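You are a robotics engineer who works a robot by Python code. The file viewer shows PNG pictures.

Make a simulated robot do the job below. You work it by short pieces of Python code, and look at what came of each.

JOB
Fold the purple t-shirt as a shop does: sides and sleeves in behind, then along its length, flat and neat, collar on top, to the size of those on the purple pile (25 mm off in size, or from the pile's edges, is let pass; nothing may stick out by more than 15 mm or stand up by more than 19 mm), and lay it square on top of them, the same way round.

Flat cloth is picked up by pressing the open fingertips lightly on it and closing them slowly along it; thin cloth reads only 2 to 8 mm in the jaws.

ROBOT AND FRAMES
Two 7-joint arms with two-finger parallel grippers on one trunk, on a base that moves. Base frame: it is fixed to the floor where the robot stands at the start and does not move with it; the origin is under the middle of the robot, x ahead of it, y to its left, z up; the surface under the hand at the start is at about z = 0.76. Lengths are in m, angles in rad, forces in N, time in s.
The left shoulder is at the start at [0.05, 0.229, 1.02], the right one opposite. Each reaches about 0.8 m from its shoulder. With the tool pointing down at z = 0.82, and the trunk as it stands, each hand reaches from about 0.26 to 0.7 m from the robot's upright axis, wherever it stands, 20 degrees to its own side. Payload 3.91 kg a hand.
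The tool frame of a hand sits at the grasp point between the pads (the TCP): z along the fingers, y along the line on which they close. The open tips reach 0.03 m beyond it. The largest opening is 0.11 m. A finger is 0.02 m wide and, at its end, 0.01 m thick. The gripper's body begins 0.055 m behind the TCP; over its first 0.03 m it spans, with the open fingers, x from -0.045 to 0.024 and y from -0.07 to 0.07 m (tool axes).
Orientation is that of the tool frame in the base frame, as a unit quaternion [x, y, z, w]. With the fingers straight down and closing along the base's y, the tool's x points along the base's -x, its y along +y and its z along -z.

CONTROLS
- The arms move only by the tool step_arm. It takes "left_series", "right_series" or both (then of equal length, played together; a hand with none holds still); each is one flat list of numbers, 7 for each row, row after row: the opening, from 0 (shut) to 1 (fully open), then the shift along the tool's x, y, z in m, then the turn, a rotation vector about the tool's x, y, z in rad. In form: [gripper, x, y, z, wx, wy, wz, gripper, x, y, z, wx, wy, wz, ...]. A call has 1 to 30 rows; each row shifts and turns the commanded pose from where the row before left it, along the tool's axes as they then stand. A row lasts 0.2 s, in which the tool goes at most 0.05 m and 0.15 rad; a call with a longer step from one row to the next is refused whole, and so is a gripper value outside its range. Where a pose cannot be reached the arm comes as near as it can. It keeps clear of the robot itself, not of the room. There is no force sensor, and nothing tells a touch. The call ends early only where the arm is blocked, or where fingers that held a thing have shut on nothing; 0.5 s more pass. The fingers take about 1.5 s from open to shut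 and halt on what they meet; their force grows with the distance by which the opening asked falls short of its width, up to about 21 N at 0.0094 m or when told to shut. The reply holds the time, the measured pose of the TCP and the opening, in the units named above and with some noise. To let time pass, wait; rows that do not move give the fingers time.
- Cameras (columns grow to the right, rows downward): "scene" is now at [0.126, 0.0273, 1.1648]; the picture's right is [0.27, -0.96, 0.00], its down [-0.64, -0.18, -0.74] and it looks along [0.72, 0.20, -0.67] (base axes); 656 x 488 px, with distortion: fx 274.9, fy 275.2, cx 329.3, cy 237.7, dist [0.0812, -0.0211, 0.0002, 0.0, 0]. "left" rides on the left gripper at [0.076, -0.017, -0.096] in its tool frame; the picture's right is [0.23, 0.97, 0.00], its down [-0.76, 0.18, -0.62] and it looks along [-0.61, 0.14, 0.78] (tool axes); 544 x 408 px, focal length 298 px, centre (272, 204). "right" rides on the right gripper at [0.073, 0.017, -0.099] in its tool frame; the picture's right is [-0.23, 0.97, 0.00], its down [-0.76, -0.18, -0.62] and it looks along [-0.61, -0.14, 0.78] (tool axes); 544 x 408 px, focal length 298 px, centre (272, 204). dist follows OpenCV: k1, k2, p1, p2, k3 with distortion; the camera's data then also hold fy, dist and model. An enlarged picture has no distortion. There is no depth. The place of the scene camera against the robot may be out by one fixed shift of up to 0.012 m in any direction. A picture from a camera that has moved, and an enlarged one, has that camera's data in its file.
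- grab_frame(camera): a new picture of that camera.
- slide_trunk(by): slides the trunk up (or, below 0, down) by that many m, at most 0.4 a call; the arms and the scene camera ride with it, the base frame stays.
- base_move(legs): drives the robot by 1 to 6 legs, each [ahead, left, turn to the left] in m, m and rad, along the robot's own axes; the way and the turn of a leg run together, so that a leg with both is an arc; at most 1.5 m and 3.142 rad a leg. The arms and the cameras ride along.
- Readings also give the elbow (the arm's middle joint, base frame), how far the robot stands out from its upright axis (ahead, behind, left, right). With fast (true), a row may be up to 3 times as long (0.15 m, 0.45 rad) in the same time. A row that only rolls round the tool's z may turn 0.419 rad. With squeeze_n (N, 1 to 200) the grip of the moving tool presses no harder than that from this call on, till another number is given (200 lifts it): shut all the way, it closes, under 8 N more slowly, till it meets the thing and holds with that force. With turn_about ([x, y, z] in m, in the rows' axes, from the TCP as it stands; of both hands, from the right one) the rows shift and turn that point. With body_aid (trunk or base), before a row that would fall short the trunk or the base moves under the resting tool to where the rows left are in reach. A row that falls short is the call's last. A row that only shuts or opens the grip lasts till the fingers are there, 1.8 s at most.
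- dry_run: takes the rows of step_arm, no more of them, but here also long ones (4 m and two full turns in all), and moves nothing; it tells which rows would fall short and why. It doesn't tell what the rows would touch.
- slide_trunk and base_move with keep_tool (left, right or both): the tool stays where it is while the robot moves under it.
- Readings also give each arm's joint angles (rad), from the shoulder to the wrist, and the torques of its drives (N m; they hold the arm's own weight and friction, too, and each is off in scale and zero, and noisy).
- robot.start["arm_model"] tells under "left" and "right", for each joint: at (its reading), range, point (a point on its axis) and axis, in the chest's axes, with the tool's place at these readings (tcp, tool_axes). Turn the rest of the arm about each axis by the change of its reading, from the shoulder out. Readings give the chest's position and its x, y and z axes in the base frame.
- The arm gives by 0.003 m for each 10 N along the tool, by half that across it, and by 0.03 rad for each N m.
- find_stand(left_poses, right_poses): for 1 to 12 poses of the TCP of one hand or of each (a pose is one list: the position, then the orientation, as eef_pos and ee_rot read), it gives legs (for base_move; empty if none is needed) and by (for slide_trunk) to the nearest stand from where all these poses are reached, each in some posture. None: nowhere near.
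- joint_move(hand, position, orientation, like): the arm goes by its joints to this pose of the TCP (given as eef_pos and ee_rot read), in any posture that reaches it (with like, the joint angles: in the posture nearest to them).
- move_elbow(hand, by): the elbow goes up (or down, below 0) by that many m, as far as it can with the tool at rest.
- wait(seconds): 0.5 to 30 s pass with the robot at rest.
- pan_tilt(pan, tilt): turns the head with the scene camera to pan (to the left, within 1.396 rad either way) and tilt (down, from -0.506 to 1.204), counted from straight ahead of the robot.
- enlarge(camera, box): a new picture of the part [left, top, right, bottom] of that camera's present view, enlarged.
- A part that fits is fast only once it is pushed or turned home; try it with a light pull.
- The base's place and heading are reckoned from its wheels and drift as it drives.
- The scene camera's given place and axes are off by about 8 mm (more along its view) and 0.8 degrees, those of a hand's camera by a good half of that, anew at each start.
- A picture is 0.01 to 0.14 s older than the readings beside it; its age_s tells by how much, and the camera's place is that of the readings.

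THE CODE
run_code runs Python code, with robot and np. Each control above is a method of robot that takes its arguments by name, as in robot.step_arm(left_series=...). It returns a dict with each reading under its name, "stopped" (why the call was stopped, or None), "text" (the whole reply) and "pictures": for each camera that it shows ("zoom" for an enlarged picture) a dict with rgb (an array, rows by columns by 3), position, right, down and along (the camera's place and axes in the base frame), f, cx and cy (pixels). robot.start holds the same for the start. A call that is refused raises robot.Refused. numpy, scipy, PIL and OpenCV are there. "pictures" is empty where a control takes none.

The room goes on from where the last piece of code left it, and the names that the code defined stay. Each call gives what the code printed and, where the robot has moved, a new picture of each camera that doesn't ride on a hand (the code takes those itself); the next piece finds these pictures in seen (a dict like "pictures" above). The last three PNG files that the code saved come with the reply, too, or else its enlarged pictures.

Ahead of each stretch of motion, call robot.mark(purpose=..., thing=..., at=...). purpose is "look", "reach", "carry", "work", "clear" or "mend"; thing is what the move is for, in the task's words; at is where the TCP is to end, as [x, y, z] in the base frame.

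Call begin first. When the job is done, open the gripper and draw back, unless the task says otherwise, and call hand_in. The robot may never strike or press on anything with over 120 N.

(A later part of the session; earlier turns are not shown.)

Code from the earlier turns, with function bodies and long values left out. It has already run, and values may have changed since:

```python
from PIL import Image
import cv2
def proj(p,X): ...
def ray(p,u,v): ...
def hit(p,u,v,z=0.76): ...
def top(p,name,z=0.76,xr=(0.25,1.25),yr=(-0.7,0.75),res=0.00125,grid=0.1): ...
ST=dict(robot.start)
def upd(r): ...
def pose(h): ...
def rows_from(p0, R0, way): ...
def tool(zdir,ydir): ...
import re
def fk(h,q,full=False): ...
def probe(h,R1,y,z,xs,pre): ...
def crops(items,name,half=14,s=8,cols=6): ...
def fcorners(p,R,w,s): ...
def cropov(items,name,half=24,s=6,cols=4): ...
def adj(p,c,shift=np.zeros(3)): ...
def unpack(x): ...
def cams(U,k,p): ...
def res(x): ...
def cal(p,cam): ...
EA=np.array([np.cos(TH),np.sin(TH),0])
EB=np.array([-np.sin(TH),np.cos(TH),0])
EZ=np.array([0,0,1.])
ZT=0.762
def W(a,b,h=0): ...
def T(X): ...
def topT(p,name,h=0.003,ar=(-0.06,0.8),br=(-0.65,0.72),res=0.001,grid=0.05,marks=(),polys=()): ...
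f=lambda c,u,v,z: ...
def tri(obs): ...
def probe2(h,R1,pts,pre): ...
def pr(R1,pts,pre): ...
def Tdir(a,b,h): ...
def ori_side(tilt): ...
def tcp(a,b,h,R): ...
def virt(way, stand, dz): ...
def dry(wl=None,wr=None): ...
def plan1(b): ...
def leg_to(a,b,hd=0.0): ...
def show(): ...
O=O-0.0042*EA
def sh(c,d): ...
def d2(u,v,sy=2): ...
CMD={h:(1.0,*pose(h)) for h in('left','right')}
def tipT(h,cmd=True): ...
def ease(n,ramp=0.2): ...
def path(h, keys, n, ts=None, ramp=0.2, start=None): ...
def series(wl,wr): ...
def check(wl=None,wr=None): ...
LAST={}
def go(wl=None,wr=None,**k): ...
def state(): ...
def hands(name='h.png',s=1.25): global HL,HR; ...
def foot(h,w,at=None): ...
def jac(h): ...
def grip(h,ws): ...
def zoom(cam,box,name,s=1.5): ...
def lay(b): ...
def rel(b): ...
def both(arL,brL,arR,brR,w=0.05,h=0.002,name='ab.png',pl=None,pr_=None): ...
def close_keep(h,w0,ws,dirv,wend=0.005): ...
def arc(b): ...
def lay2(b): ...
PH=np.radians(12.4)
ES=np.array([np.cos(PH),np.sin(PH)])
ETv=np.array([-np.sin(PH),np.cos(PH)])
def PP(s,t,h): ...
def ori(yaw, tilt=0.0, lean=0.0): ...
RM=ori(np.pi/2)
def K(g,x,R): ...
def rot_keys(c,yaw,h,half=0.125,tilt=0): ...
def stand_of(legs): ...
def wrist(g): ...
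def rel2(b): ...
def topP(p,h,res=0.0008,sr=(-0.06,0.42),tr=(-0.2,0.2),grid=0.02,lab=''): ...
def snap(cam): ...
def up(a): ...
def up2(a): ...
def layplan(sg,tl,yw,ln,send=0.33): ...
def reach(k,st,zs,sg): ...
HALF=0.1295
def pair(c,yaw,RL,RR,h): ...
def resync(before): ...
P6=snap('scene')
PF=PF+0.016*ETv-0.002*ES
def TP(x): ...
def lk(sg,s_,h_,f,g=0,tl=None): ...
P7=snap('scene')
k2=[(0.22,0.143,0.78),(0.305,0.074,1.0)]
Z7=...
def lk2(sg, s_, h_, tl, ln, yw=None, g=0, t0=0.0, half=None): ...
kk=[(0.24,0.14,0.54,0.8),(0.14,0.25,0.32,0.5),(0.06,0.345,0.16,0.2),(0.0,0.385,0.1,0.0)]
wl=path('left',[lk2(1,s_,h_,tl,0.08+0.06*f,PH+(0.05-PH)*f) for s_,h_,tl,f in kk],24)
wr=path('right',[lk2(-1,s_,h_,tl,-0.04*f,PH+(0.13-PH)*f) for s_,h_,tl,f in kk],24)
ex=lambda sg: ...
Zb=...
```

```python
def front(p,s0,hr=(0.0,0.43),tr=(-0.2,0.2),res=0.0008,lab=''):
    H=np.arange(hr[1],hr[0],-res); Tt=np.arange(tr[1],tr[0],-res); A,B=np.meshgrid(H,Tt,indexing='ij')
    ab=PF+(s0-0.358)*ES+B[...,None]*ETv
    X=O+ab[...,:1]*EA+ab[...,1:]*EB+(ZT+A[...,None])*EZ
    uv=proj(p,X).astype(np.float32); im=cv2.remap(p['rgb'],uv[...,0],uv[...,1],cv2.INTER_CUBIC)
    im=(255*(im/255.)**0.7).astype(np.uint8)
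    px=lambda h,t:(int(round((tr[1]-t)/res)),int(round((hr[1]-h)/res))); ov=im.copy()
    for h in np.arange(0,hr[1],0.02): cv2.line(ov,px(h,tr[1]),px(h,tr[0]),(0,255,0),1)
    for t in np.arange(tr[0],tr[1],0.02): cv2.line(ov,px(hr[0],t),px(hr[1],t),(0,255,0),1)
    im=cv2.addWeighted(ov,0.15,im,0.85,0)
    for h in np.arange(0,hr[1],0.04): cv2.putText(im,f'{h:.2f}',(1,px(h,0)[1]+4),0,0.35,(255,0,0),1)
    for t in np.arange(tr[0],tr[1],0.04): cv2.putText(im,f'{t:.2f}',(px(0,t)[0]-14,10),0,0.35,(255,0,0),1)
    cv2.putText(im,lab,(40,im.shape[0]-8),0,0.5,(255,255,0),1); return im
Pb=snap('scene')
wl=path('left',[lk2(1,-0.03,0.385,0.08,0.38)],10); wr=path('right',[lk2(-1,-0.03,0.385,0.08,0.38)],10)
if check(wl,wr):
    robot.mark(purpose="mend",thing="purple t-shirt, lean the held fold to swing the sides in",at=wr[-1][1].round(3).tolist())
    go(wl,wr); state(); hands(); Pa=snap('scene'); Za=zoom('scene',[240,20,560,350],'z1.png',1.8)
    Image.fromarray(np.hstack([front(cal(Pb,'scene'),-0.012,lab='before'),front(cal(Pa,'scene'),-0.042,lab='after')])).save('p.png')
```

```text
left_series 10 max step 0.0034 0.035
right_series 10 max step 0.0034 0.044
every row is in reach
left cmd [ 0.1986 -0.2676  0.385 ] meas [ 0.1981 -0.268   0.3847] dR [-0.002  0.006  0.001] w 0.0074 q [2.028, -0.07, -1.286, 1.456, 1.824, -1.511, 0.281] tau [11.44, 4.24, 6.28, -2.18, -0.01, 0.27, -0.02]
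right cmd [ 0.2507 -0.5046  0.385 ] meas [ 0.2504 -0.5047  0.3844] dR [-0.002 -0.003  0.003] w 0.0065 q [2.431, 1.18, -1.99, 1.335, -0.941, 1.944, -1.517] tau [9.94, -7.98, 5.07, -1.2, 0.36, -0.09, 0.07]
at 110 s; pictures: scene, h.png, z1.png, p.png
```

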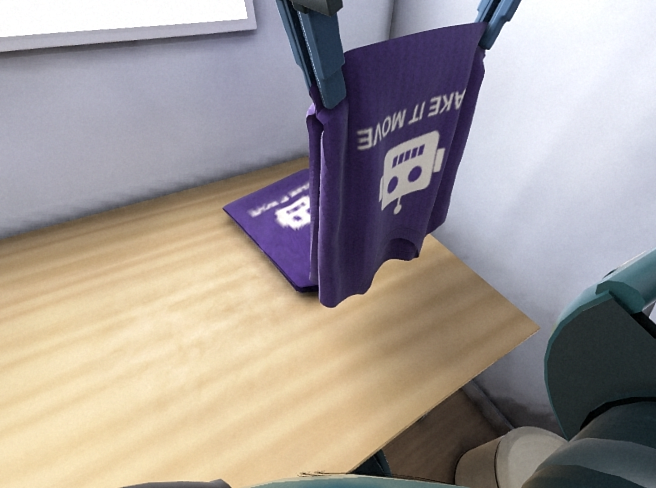

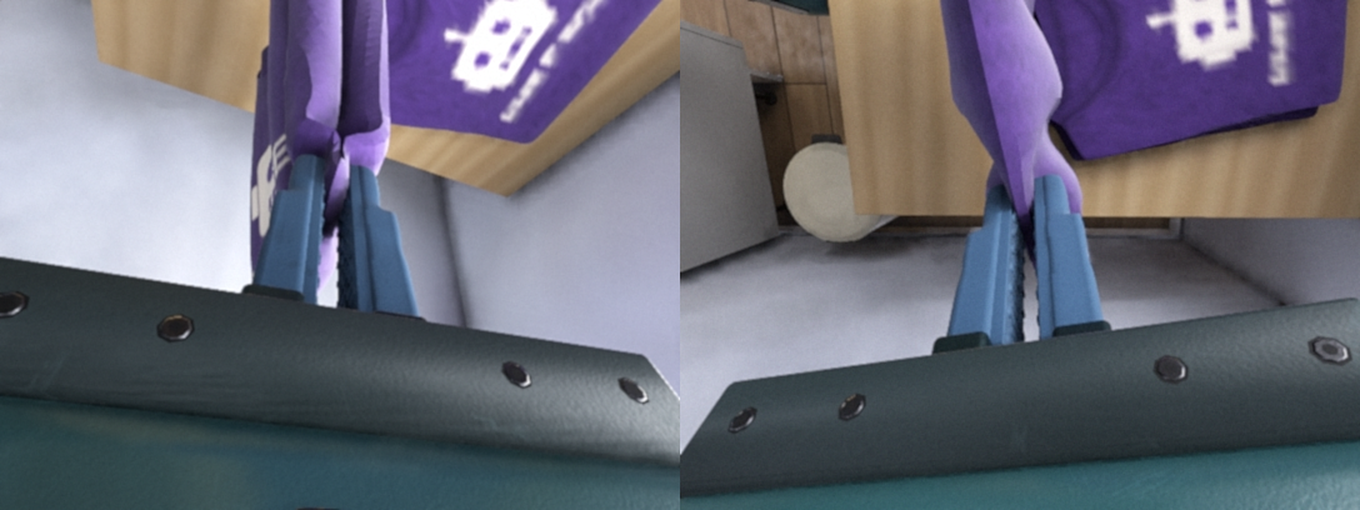

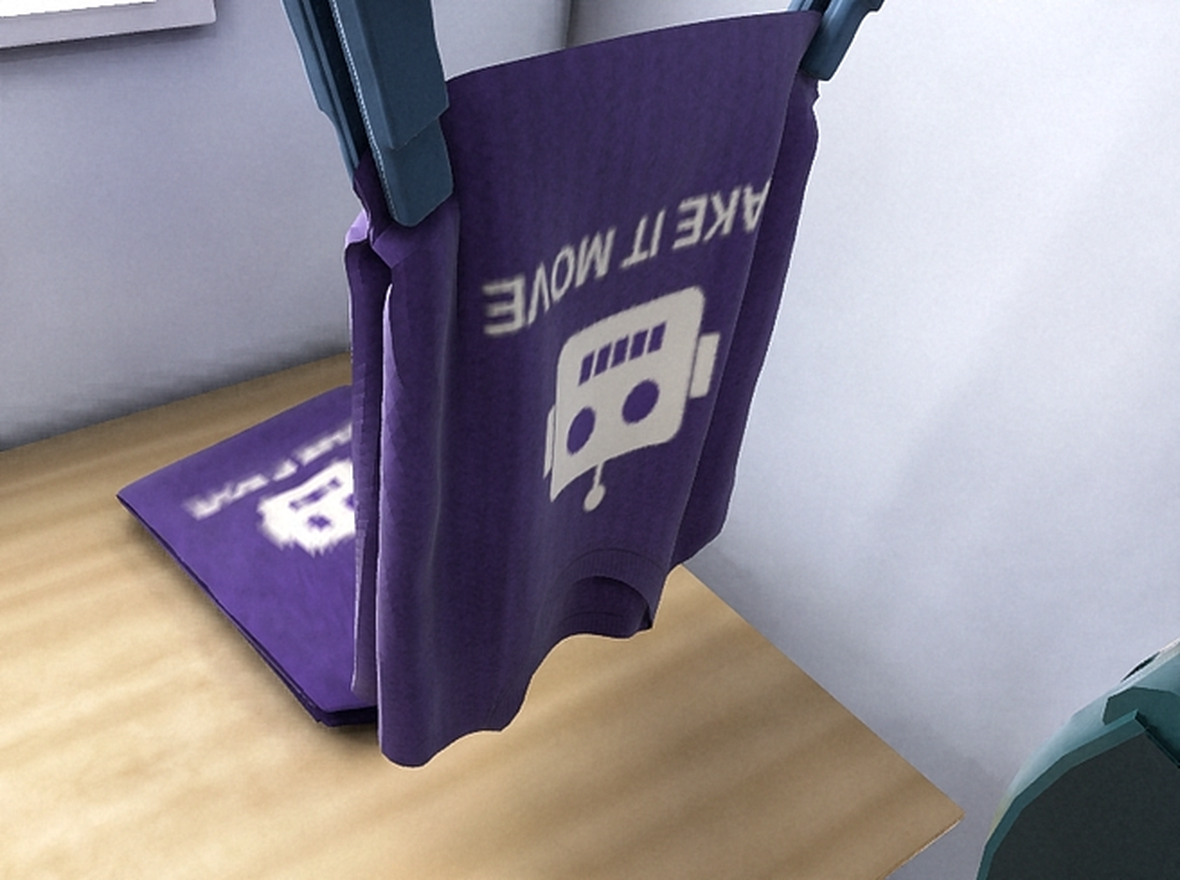

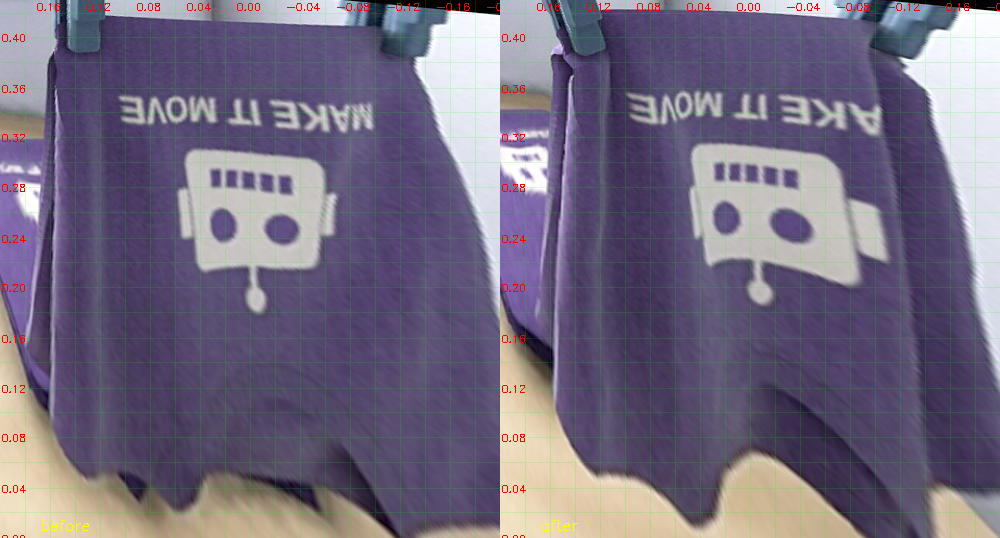

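```python
Image.fromarray(np.hstack([(255*(topP(cal(z,'scene'),0.075,sr=(-0.16,0.14),tr=(-0.22,0.22),res=0.0007)/255.)**0.7).astype(np.uint8) for z in (Zb,Za)])).save('p.png')
Image.fromarray((255*(topP(cal(P6,'scene'),0.055,sr=(-0.24,0.06),tr=(-0.22,0.22),res=0.0007)/255.)**0.7).astype(np.uint8)).save('p2.png')
```

```text
at 110 s; pictures: p.png, p2.png
```

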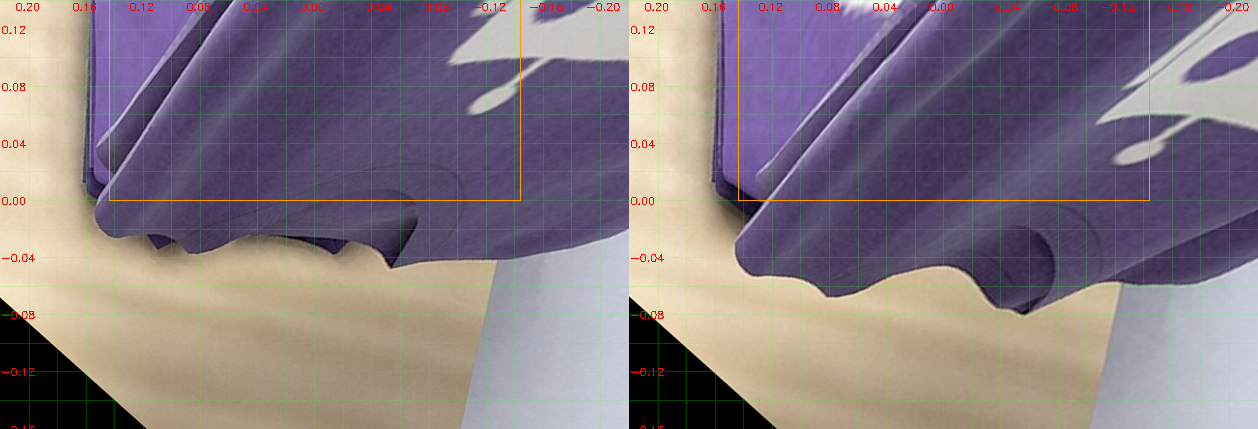

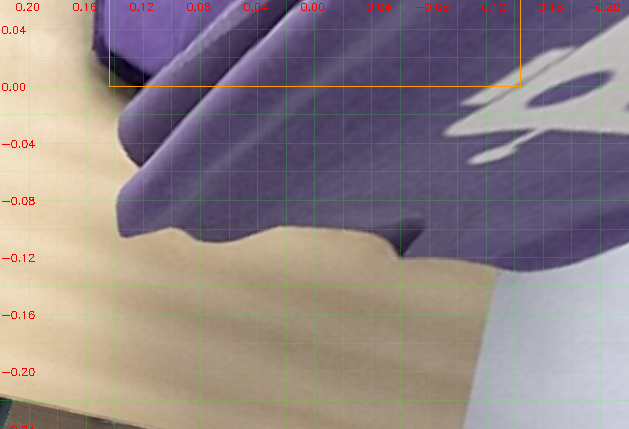

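```python
def side(sg,a,h,tl,ln=0.0,bc=0.235,half=0.312,g=0): return (g,(a,bc+sg*half,h),ori(0,tl,-sg*ln))
def trial(st,dz,ks):
    out=[]
    for sg in(1,-1): out.append(virt([K(*side(sg,*k)) for k in ks],st,dz))
    t=dry(*out); return re.sub(r'; (another|no clear|the last|it does|with body)[^)]*','',t).replace('\n',' | ')
for st in[(-0.24,0.235,0),(-0.27,0.235,0)]:
  for dz in(0.05,0.10,0.15):
    for tl,ln in[(0.3,0),(0.6,0),(0.4,0.25)]:
        ks=[(0.12,0.25,0),(0.08,0.45,tl,ln),(0.06,0.56,tl,ln),(0.0,0.47,tl,ln),(0.2,0.25,0.3),(0.45,0.02,0.6),(0.15,0.0,0),(0.3,0.3,0.3),(0.45,0.55,0.9,ln),(0.3,0.25,0.3),(0.08,0.02,0.4),(0.345,0,0)]
        print(st[0],dz,tl,ln,trial(st,dz,ks))
```

```text
-0.24 0.05 0.3 0 left hand would fall short: row 3, 4 (row 3: joint 1, 6 at its end (1 is at the shoulder); short by 0.008 m and 0.0 rad) | right hand would fall short: row 3, 4 (row 3: joint 1, 6 at its end (1 is at the shoulder); short by 0.008 m and 0.0 rad)
-0.24 0.05 0.6 0 every row is in reach
-0.24 0.05 0.4 0.25 every row is in reach
-0.24 0.1 0.3 0 every row is in reach
-0.24 0.1 0.6 0 left hand would fall short: row 4, 5 (row 4: joint 4 at its end (1 is at the shoulder); short by 0.009 m and 0.0 rad) | right hand would fall short: row 4, 5 (row 4: joint 4 at its end (1 is at the shoulder); short by 0.006 m and 0.0 rad)
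-0.24 0.1 0.4 0.25 every row is in reach
-0.24 0.15 0.3 0 left hand would fall short: row 5 (row 5: joint 4 at its end (1 is at the shoulder); short by 0.285 m and 0.0 rad)
-0.24 0.15 0.6 0 left hand would fall short: row 2, 3, 4, 5, 6 (row 2: joint 4 at its end (1 is at the shoulder); short by 0.067 m and 0.209 rad) | right hand would fall short: row 2, 3, 4, 5, 6 (row 2: joint 4 at its end (1 is at the shoulder); short by 0.061 m and 0.192 rad)
-0.24 0.15 0.4 0.25 every row is in reach
-0.27 0.05 0.3 0 every row is in reach
-0.27 0.05 0.6 0 every row is in reach
-0.27 0.05 0.4 0.25 every row is in reach
-0.27 0.1 0.3 0 left hand would fall short: row 12 (row 12: the arm is stretched; short by 0.005 m and 0.0 rad) | right hand would fall short: row 12 (row 12: the arm is stretched; short by 0.005 m and 0.0 rad)
-0.27 0.1 0.6 0 left hand would fall short: row 12 (row 12: the arm is stretched; short by 0.005 m and 0.0 rad) | right hand would fall short: row 12 (row 12: the arm is stretched; short by 0.005 m and 0.0 rad)
-0.27 0.1 0.4 0.25 left hand would fall short: row 12 (row 12: the arm is stretched; short by 0.005 m and 0.0 rad) | right hand would fall short: row 12 (row 12: the arm is stretched; short by 0.006 m and 0.0 rad)
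-0.27 0.15 0.3 0 left hand would fall short: row 6, 12 (row 6: the arm is stretched; short by 0.021 m and 0.017 rad) | right hand would fall short: row 6, 12 (row 6: the arm is stretched; short by 0.02 m and 0.017 rad)
-0.27 0.15 0.6 0 left hand would fall short: row 4, 5, 6, 12 (row 4: joint 4 at its end (1 is at the shoulder); short by 0.04 m and 0.0 rad) | right hand would fall short: row 4, 5, 6, 12 (row 4: joint 4 at its end (1 is at the shoulder); short by 0.038 m and 0.0 rad)
-0.27 0.15 0.4 0.25 left hand would fall short: row 6, 12 (row 6: the arm is stretched; short by 0.021 m and 0.017 rad) | right hand would fall short: row 6, 12 (row 6: the arm is stretched; short by 0.02 m and 0.017 rad)
at 110 s; pictures: scene
```

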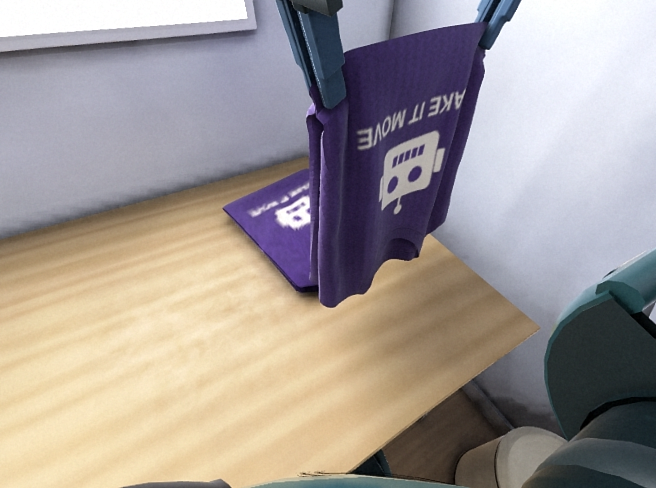

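```python
robot.mark(purpose="mend",thing="purple t-shirt, back to the free table to refold the sides narrower",at=W(0.40,0.17,0.05).round(3).tolist())
bef=(tuple(ST['robot x, y, heading']),ST['chest position'][2])
L=leg_to(-0.243,0.235,0.0); print(L)
r=upd(robot.base_move(legs=[L])); print(r['stopped'])
r=upd(robot.slide_trunk(by=0.05)); print(r['stopped']); resync(bef)
r=upd(robot.pan_tilt(pan=0.0,tilt=0.78))
show(); state(); P8=snap('scene')
topT(cal(P8,'scene'),'t0.png',h=0.0)
c8=cal(P8,'scene')
```

```text
[-0.09316622100134082, 0.32237229245916826, 0.018716309549503818]
None
None
t 116.1 robot [-0.2409  0.2256] 0.0013 chest z 1.1706
left tip [0.1119 0.0544 0.4348] w 0.0074 q [2.028, -0.07, -1.288, 1.454, 1.826, -1.51, 0.279] tau [11.73, 4.18, 6.4, -2.16, -0.07, 0.33, 0.01]
right tip [ 0.1691 -0.1804  0.4342] w 0.0065 q [2.426, 1.183, -1.984, 1.34, -0.942, 1.944, -1.513] tau [10.08, -7.62, 5.61, -1.31, 0.39, -0.12, 0.06]
left cmd [0.114  0.0533 0.4356] meas [0.1119 0.0544 0.4348] dR [-0.003  0.006 -0.004] w 0.0074 q [2.028, -0.07, -1.288, 1.454, 1.826, -1.51, 0.279] tau [11.73, 4.18, 6.4, -2.16, -0.07, 0.33, 0.01]
right cmd [ 0.1709 -0.1826  0.4356] meas [ 0.1691 -0.1804  0.4342] dR [ 0.001 -0.002 -0.002] w 0.0065 q [2.426, 1.183, -1.984, 1.34, -0.942, 1.944, -1.513] tau [10.08, -7.62, 5.61, -1.31, 0.39, -0.12, 0.06]
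at 116 s; pictures: scene, t0.png
```

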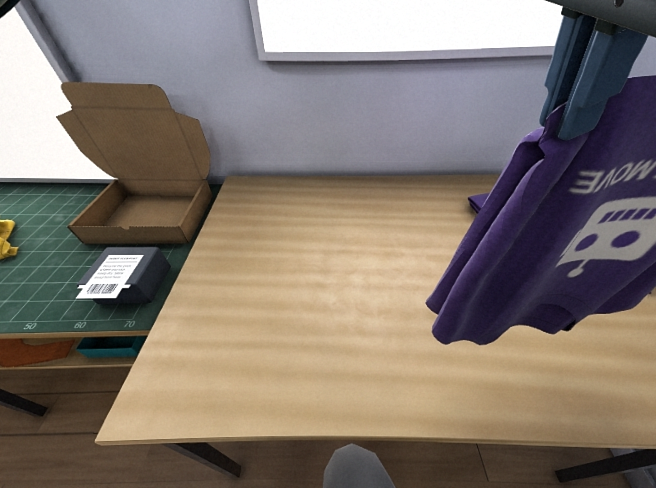

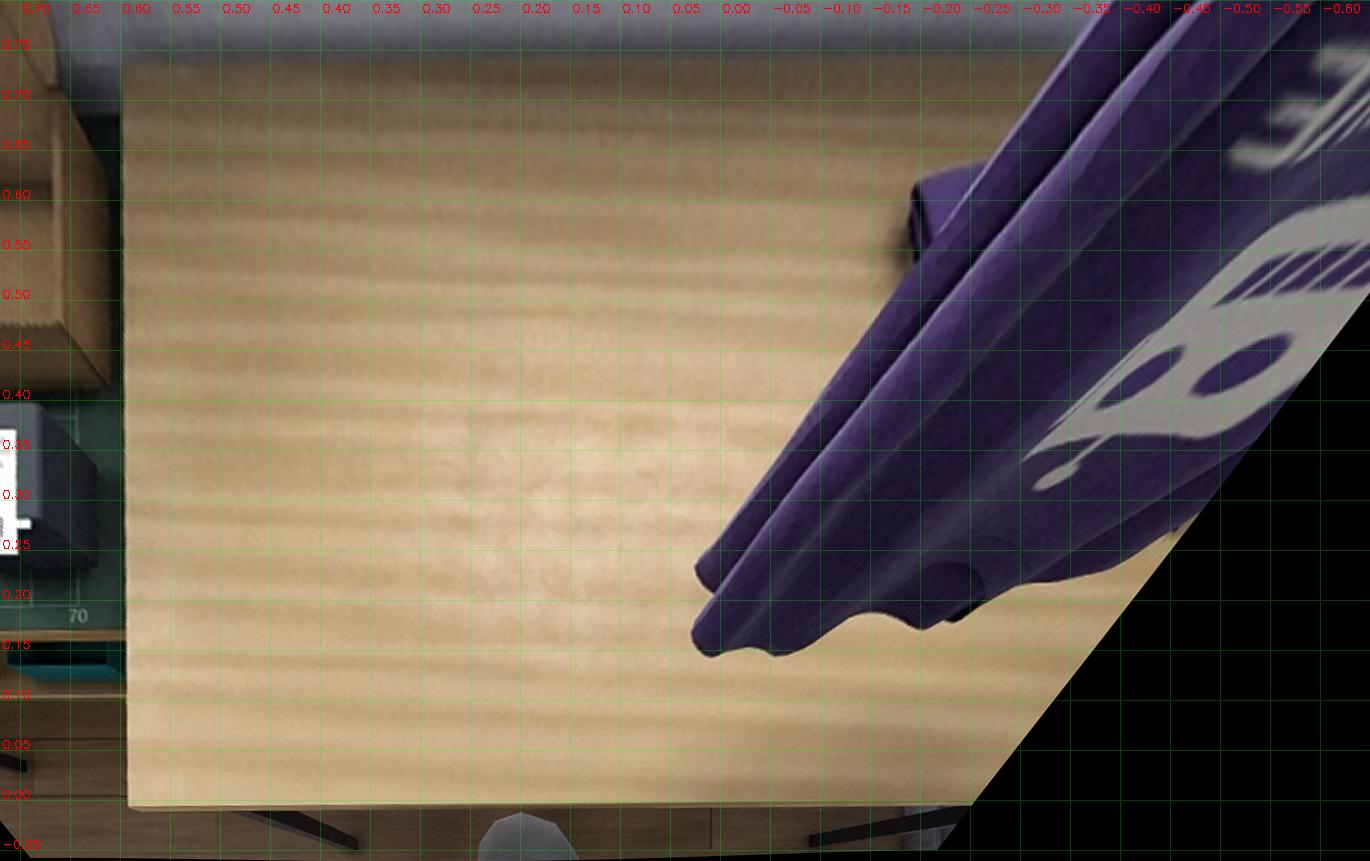

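```python
def fixcmd():
    for h in CMD:
        g,p,R=CMD[h]; CMD[h]=(g,pose(h)[0].copy(),R)
fixcmd()
def pk(sg,a,b,h,yw,tl,ln,g=0,half=None):
    half=(HALF if half is None else half)-0.022*np.sin(ln); l=np.array([-np.sin(yw),np.cos(yw)])
    return (g,(*(np.array([a,b])+sg*half*l),h),ori(yw,tl,-sg*ln))
ks=[(0.09,0.12,0.40,0.12,0.08,0.38),(0.045,0.29,0.365,0.0,0.08,0.38)]
wl=path('left',[pk(1,*k) for k in ks],18,ts=[0.5,1],ramp=0.3); wr=path('right',[pk(-1,*k) for k in ks],18,ts=[0.5,1],ramp=0.3)
ks2=[(0.095,0.29,0.305,0,0.1,0.38),(0.20,0.29,0.20,0,0.15,0.38),(0.31,0.29,0.10,0,0.25,0.25),(0.405,0.29,0.03,0,0.33,0.05)]
wl2=path('left',[pk(1,*k) for k in ks2],26,ts=[0.17,0.47,0.77,1],start=wl[-1]); wr2=path('right',[pk(-1,*k) for k in ks2],26,ts=[0.17,0.47,0.77,1],start=wr[-1])
t=dry(wl[1::2]+wl2[1::2],wr[1::2]+wr2[1::2]); print(t)
if 'short' not in t:
    go(wl,wr)
    if not LAST['stopped']:
        Zh=zoom('scene',[150,60,510,420],'z2.png',1.5)
        go(wl2,wr2); state(); hands(); P9=snap('scene'); topT(cal(P9,'scene'),'t0.png',h=0.018,ar=(-0.02,0.5),br=(0.05,0.55),res=0.0006,grid=0.02)
```

```text
every row is in reach
left cmd [0.405  0.4184 0.03  ] meas [0.4028 0.4216 0.0326] dR [ 0.002  0.    -0.001] w 0.0074 q [1.199, 0.452, -1.44, 1.019, 1.15, -1.066, -0.956] tau [16.87, 3.54, 5.15, 0.91, -0.57, 0.02, -0.02]
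right cmd [0.405  0.1616 0.03  ] meas [0.4037 0.1609 0.03  ] dR [0.004 0.002 0.001] w 0.0065 q [1.491, 0.082, -2.154, 0.846, -1.445, 0.812, -0.74] tau [18.29, 2.21, 2.74, -2.66, -0.48, -0.13, 0.12]
at 127 s; pictures: scene, z2.png, h.png, t0.png
```

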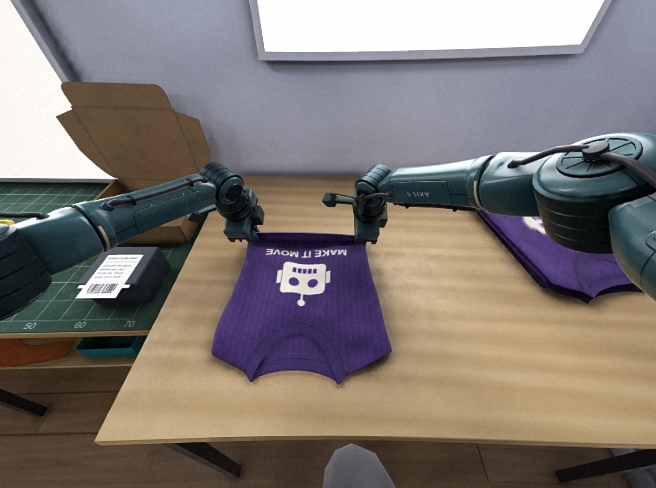

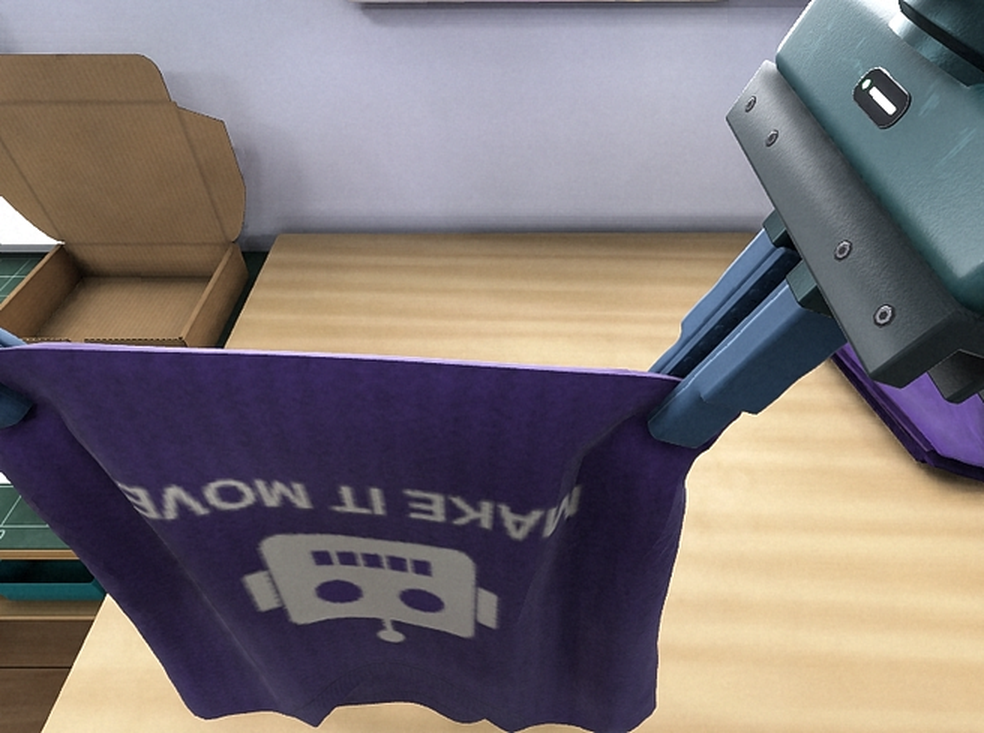

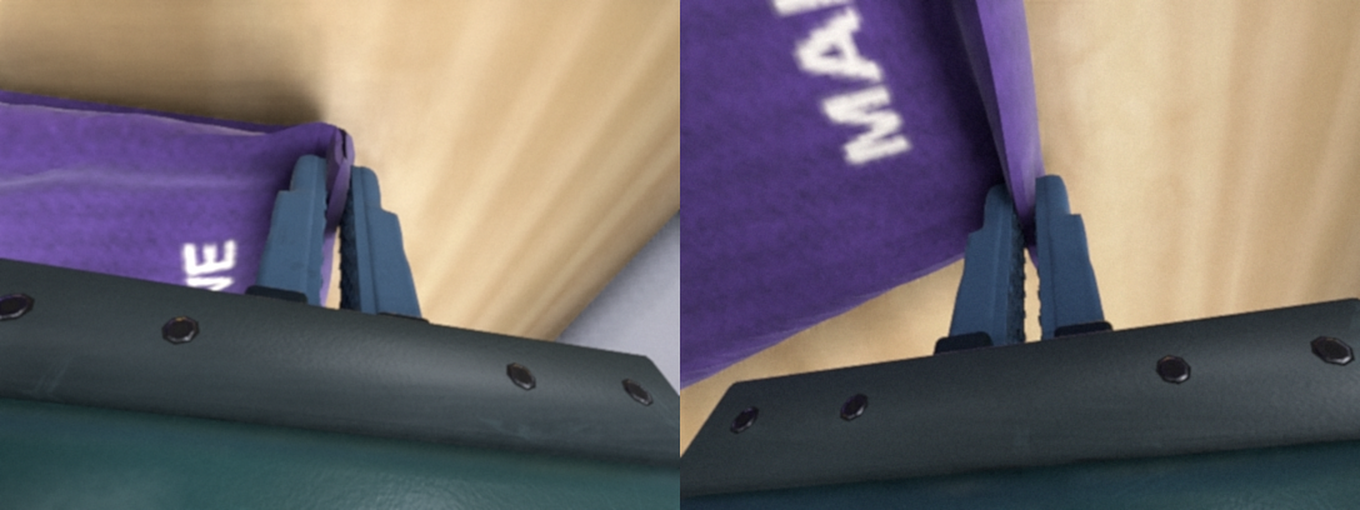

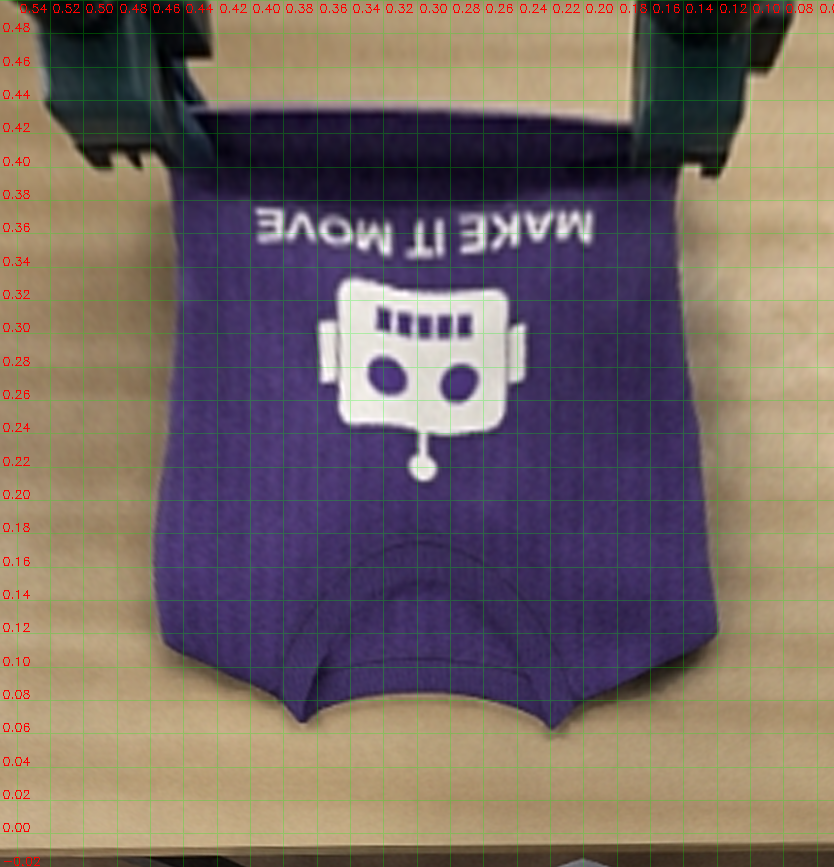

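```python
fixcmd()
aL,bL,_=tipT('left'); aR,bR,_=tipT('right')
def rel3(a,b): return [(0.025,(a+0.008,b,0.03),ori(0,0.36)),(0.045,(a+0.026,b,0.033),ori(0,0.44)),(0.052,(a+0.044,b,0.040),ori(0,0.52)),(0.052,(a+0.04,b,0.085),ori(0,0.5))]
ts=[0.22,0.48,0.70,1]
wl=path('left',rel3(aL,bL),10,ts=ts,ramp=0.12); wr=path('right',rel3(aR,bR),10,ts=ts,ramp=0.12)
wl2=path('left',[(0.052,(0.20,0.46,0.13),ori(0.6))],15,start=wl[-1])
wr2=path('right',[(0.048,(0.25,0.17,0.09),ori(0.8,0.15)),(0.046,(0.10,0.185,0.045),RM)],15,start=wr[-1])
if check(wl+wl2,wr+wr2):
    robot.mark(purpose="mend",thing="purple t-shirt, let go and reach its shoulder to open it",at=wr2[-1][1].round(3).tolist())
    go(wl+wl2,wr+wr2); state(); hands(); P9=snap('scene'); topT(cal(P9,'scene'),'t0.png',h=0.018,ar=(-0.02,0.5),br=(0.05,0.55),res=0.0006,grid=0.02)
    topT(cal(HR,'right'),'b.png',h=0.010,ar=(0.03,0.2),br=(0.07,0.30),res=0.0003,grid=0.02,polys=foot('right',0.046))
```

```text
left_series 25 max step 0.0192 0.06
right_series 25 max step 0.0267 0.133
every row is in reach
left cmd [0.2  0.46 0.13] meas [0.2006 0.4592 0.13  ] dR [-0.006  0.002 -0.002] w 0.0518 q [1.283, 0.902, -1.388, 1.855, 1.384, -1.58, -0.038] tau [12.23, 1.88, 6.62, 0.88, 0.08, -0.04, -0.07]
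right cmd [0.1   0.185 0.045] meas [0.1011 0.1841 0.0443] dR [ 0.004  0.002 -0.001] w 0.0459 q [1.691, 0.258, -2.187, 1.948, -1.681, 0.988, -1.454] tau [13.73, 0.97, 4.74, 0.35, 0.14, -0.04, 0.0]
at 132 s; pictures: scene, h.png, t0.png, b.png
```

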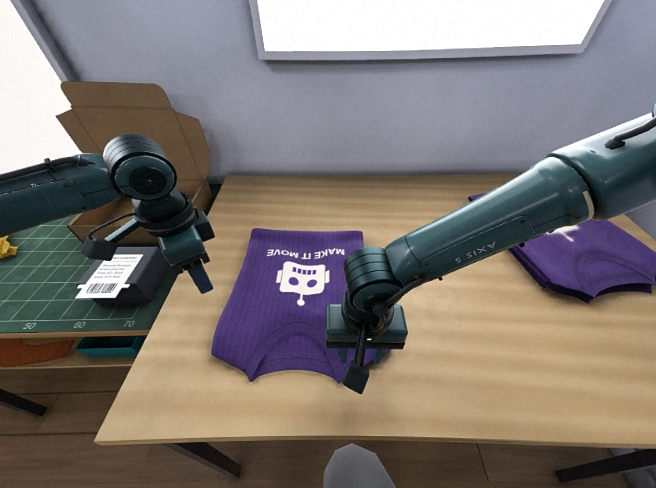

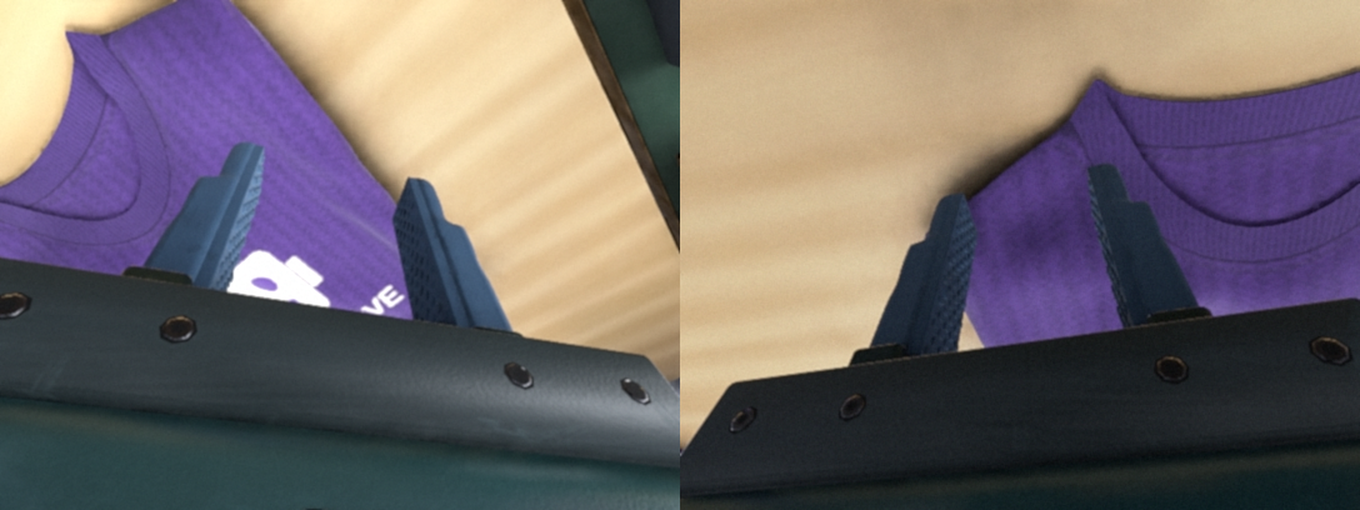

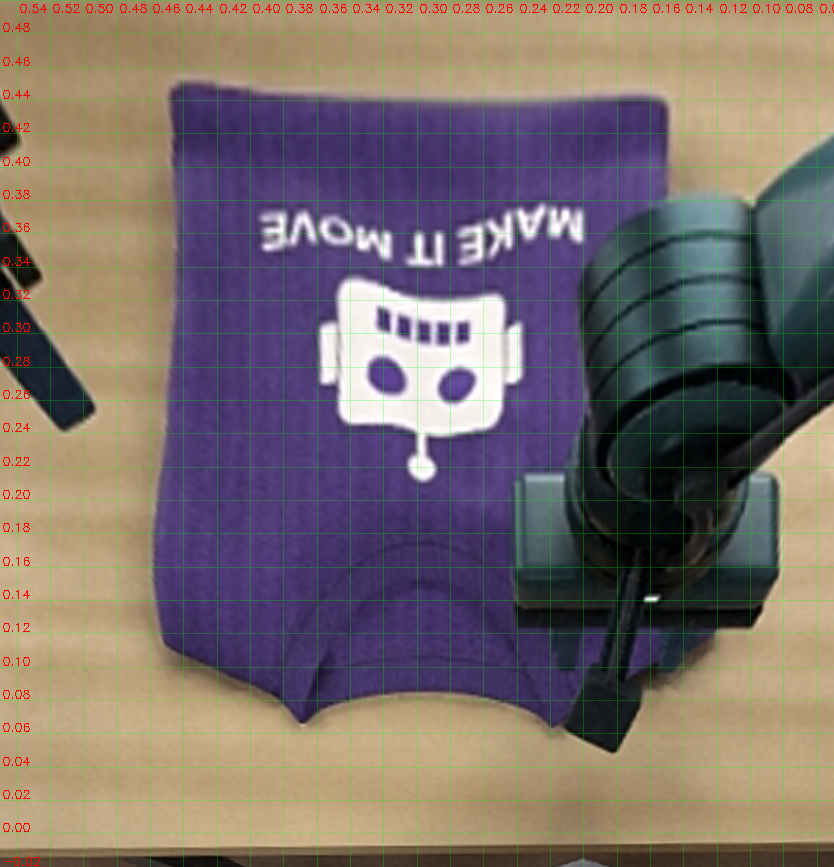

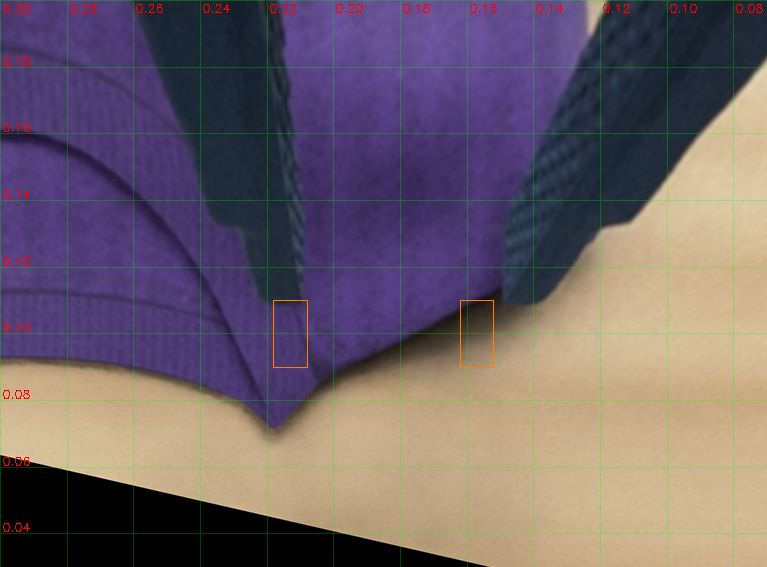

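```python
zf=zoom('scene',[235,210,385,322],'z1.png',1.8)
im=np.array(Image.open('z1.png')); Image.fromarray((255*(im/255.)**0.75).astype(np.uint8)).save('z1.png')
topT(cal(HL,'left'),'a.png',h=0.018,ar=(0.03,0.40),br=(0.22,0.52),res=0.0005,grid=0.02)
cs=cal(P9,'scene'); cl=cal(HL,'left')
```

```text
at 132 s; pictures: z1.png, a.png
```

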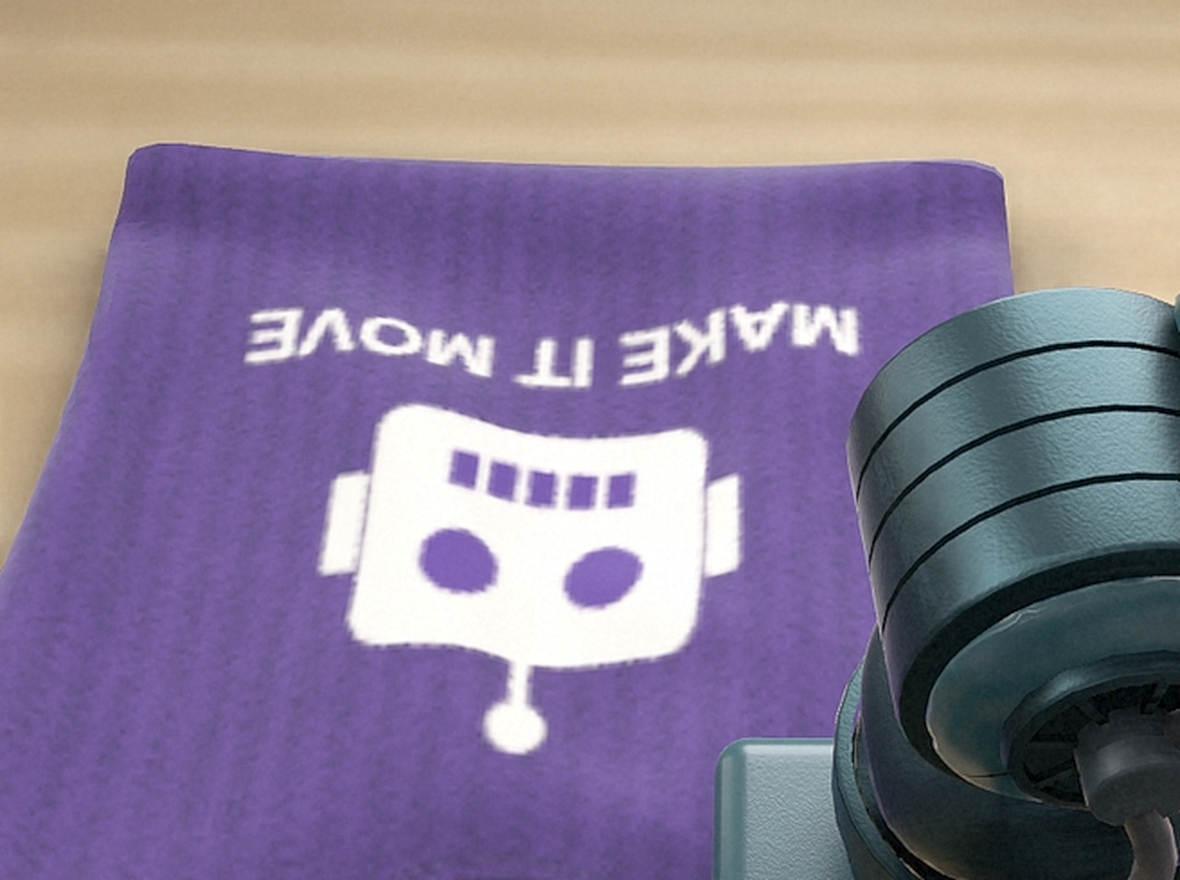

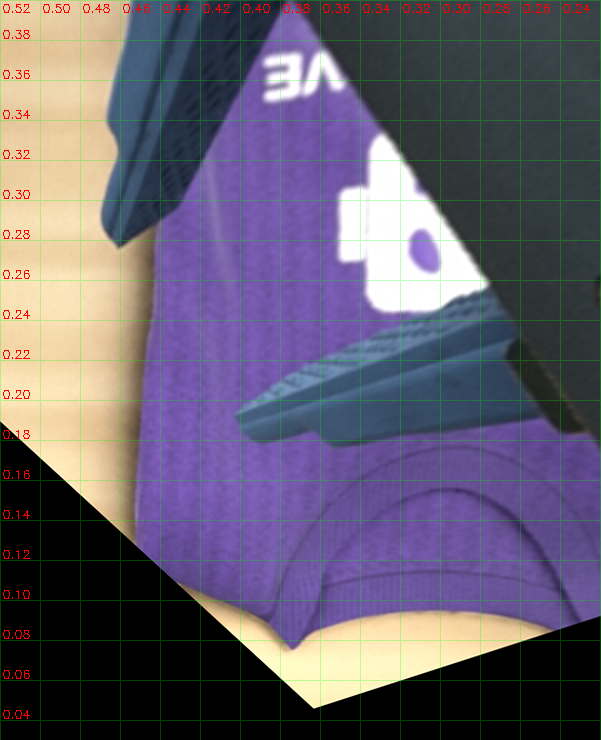

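```python
RS=ori(np.pi/2+0.3)
wr=path('right',[(0.046,(0.105,0.189,0.016),RS),(0.046,(0.105,0.189,0.001),RS)],7,ts=[0.5,1])
g,p,R=wr[-1]
wr+=[(float(w/0.11),p,R) for w in [0.046,0.041,0.036,0.031,0.026,0.021,0.016,0.011,0.005,0,0]]
robot.mark(purpose="mend",thing="purple t-shirt, pinch the shoulder",at=p.round(3).tolist())
go(None,wr); state(); hands()
```

```text
left cmd [0.2  0.46 0.13] meas [0.2007 0.4592 0.1303] dR [-0.006  0.002 -0.002] w 0.0518 q [1.283, 0.902, -1.391, 1.855, 1.382, -1.576, -0.038] tau [11.86, 2.29, 6.58, 1.17, 0.09, -0.02, -0.03]
right cmd [0.105 0.189 0.001] meas [0.1065 0.1894 0.0025] dR [-0.003 -0.003 -0.003] w 0.004 q [1.618, 0.197, -2.257, 1.848, -1.738, 0.906, -1.745] tau [11.79, 0.66, 2.94, 0.03, 0.03, 0.07, 0.0]
at 138 s; pictures: scene, h.png
```

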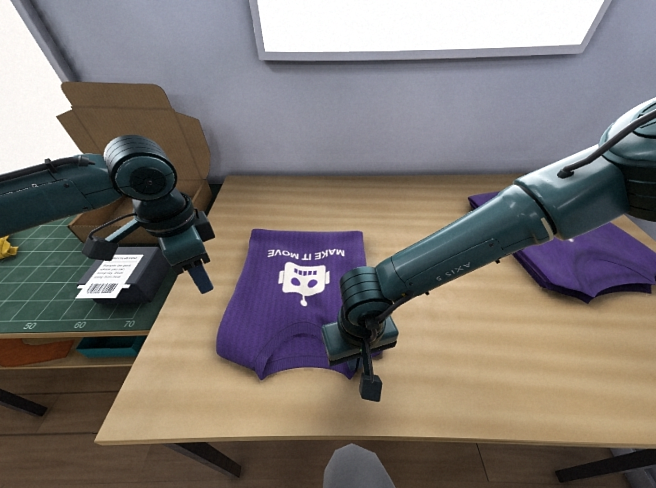

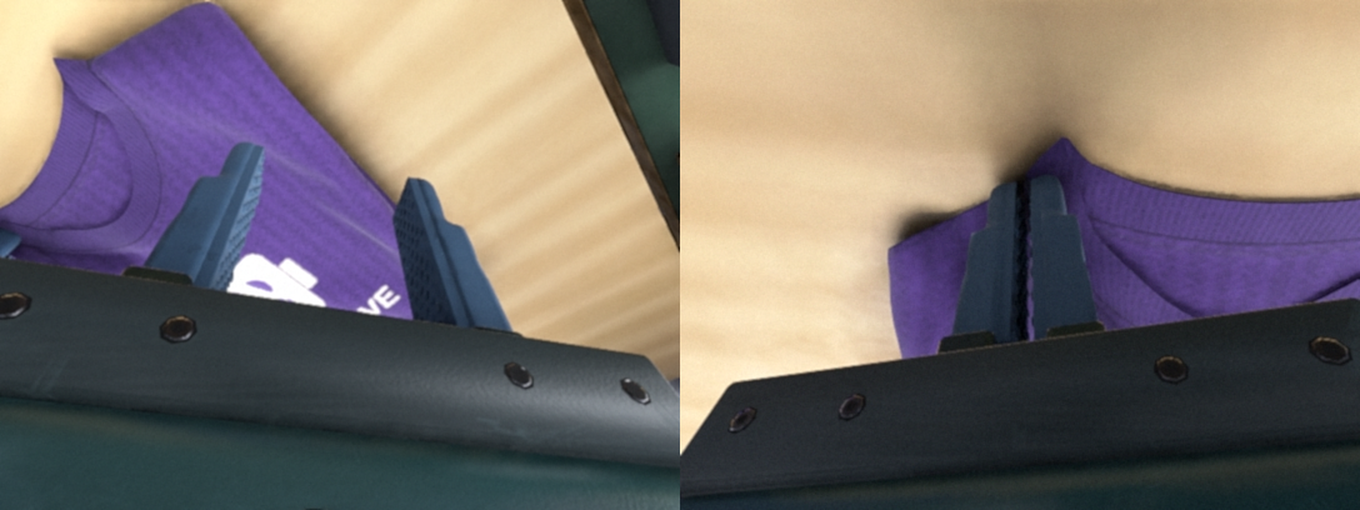

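```python
wr=path('right',[(0,(0.135,0.175,0.07),RS),(0,(0.24,0.09,0.19),ori(1.65)),(0,(0.32,0.0,0.23),ori(1.45))],19)
wl=path('left',[(0.052,(0.17,0.44,0.13),ori(0.8)),(0.052,(0.13,0.30,0.12),RM)],19,ts=[0.55,1])
if check(wl,wr):
    robot.mark(purpose="mend",thing="purple t-shirt, open the half fold",at=wr[-1][1].round(3).tolist())
    go(wl,wr); state(); hands(); P9=snap('scene'); topT(cal(P9,'scene'),'t0.png',h=0.008,ar=(-0.02,0.5),br=(-0.1,0.55),res=0.0007,grid=0.02)
```

```text
left_series 19 max step 0.0255 0.105
right_series 19 max step 0.0253 0.036
every row is in reach
left cmd [0.13 0.3  0.12] meas [0.1317 0.2989 0.1186] dR [-0.002 -0.004 -0.005] w 0.0518 q [1.196, 0.511, -1.391, 1.984, 1.265, -1.691, 1.424] tau [11.65, 1.33, 6.34, 2.16, 0.13, 0.08, -0.09]
right cmd [ 0.32 -0.    0.23] meas [0.3212 0.0004 0.2298] dR [ 0.002 -0.002 -0.004] w 0.0037 q [1.937, 0.562, -2.072, 1.274, -1.187, 1.389, -2.424] tau [17.02, -1.5, 5.15, -2.31, -0.11, -0.15, 0.11]
at 143 s; pictures: scene, h.png, t0.png
```

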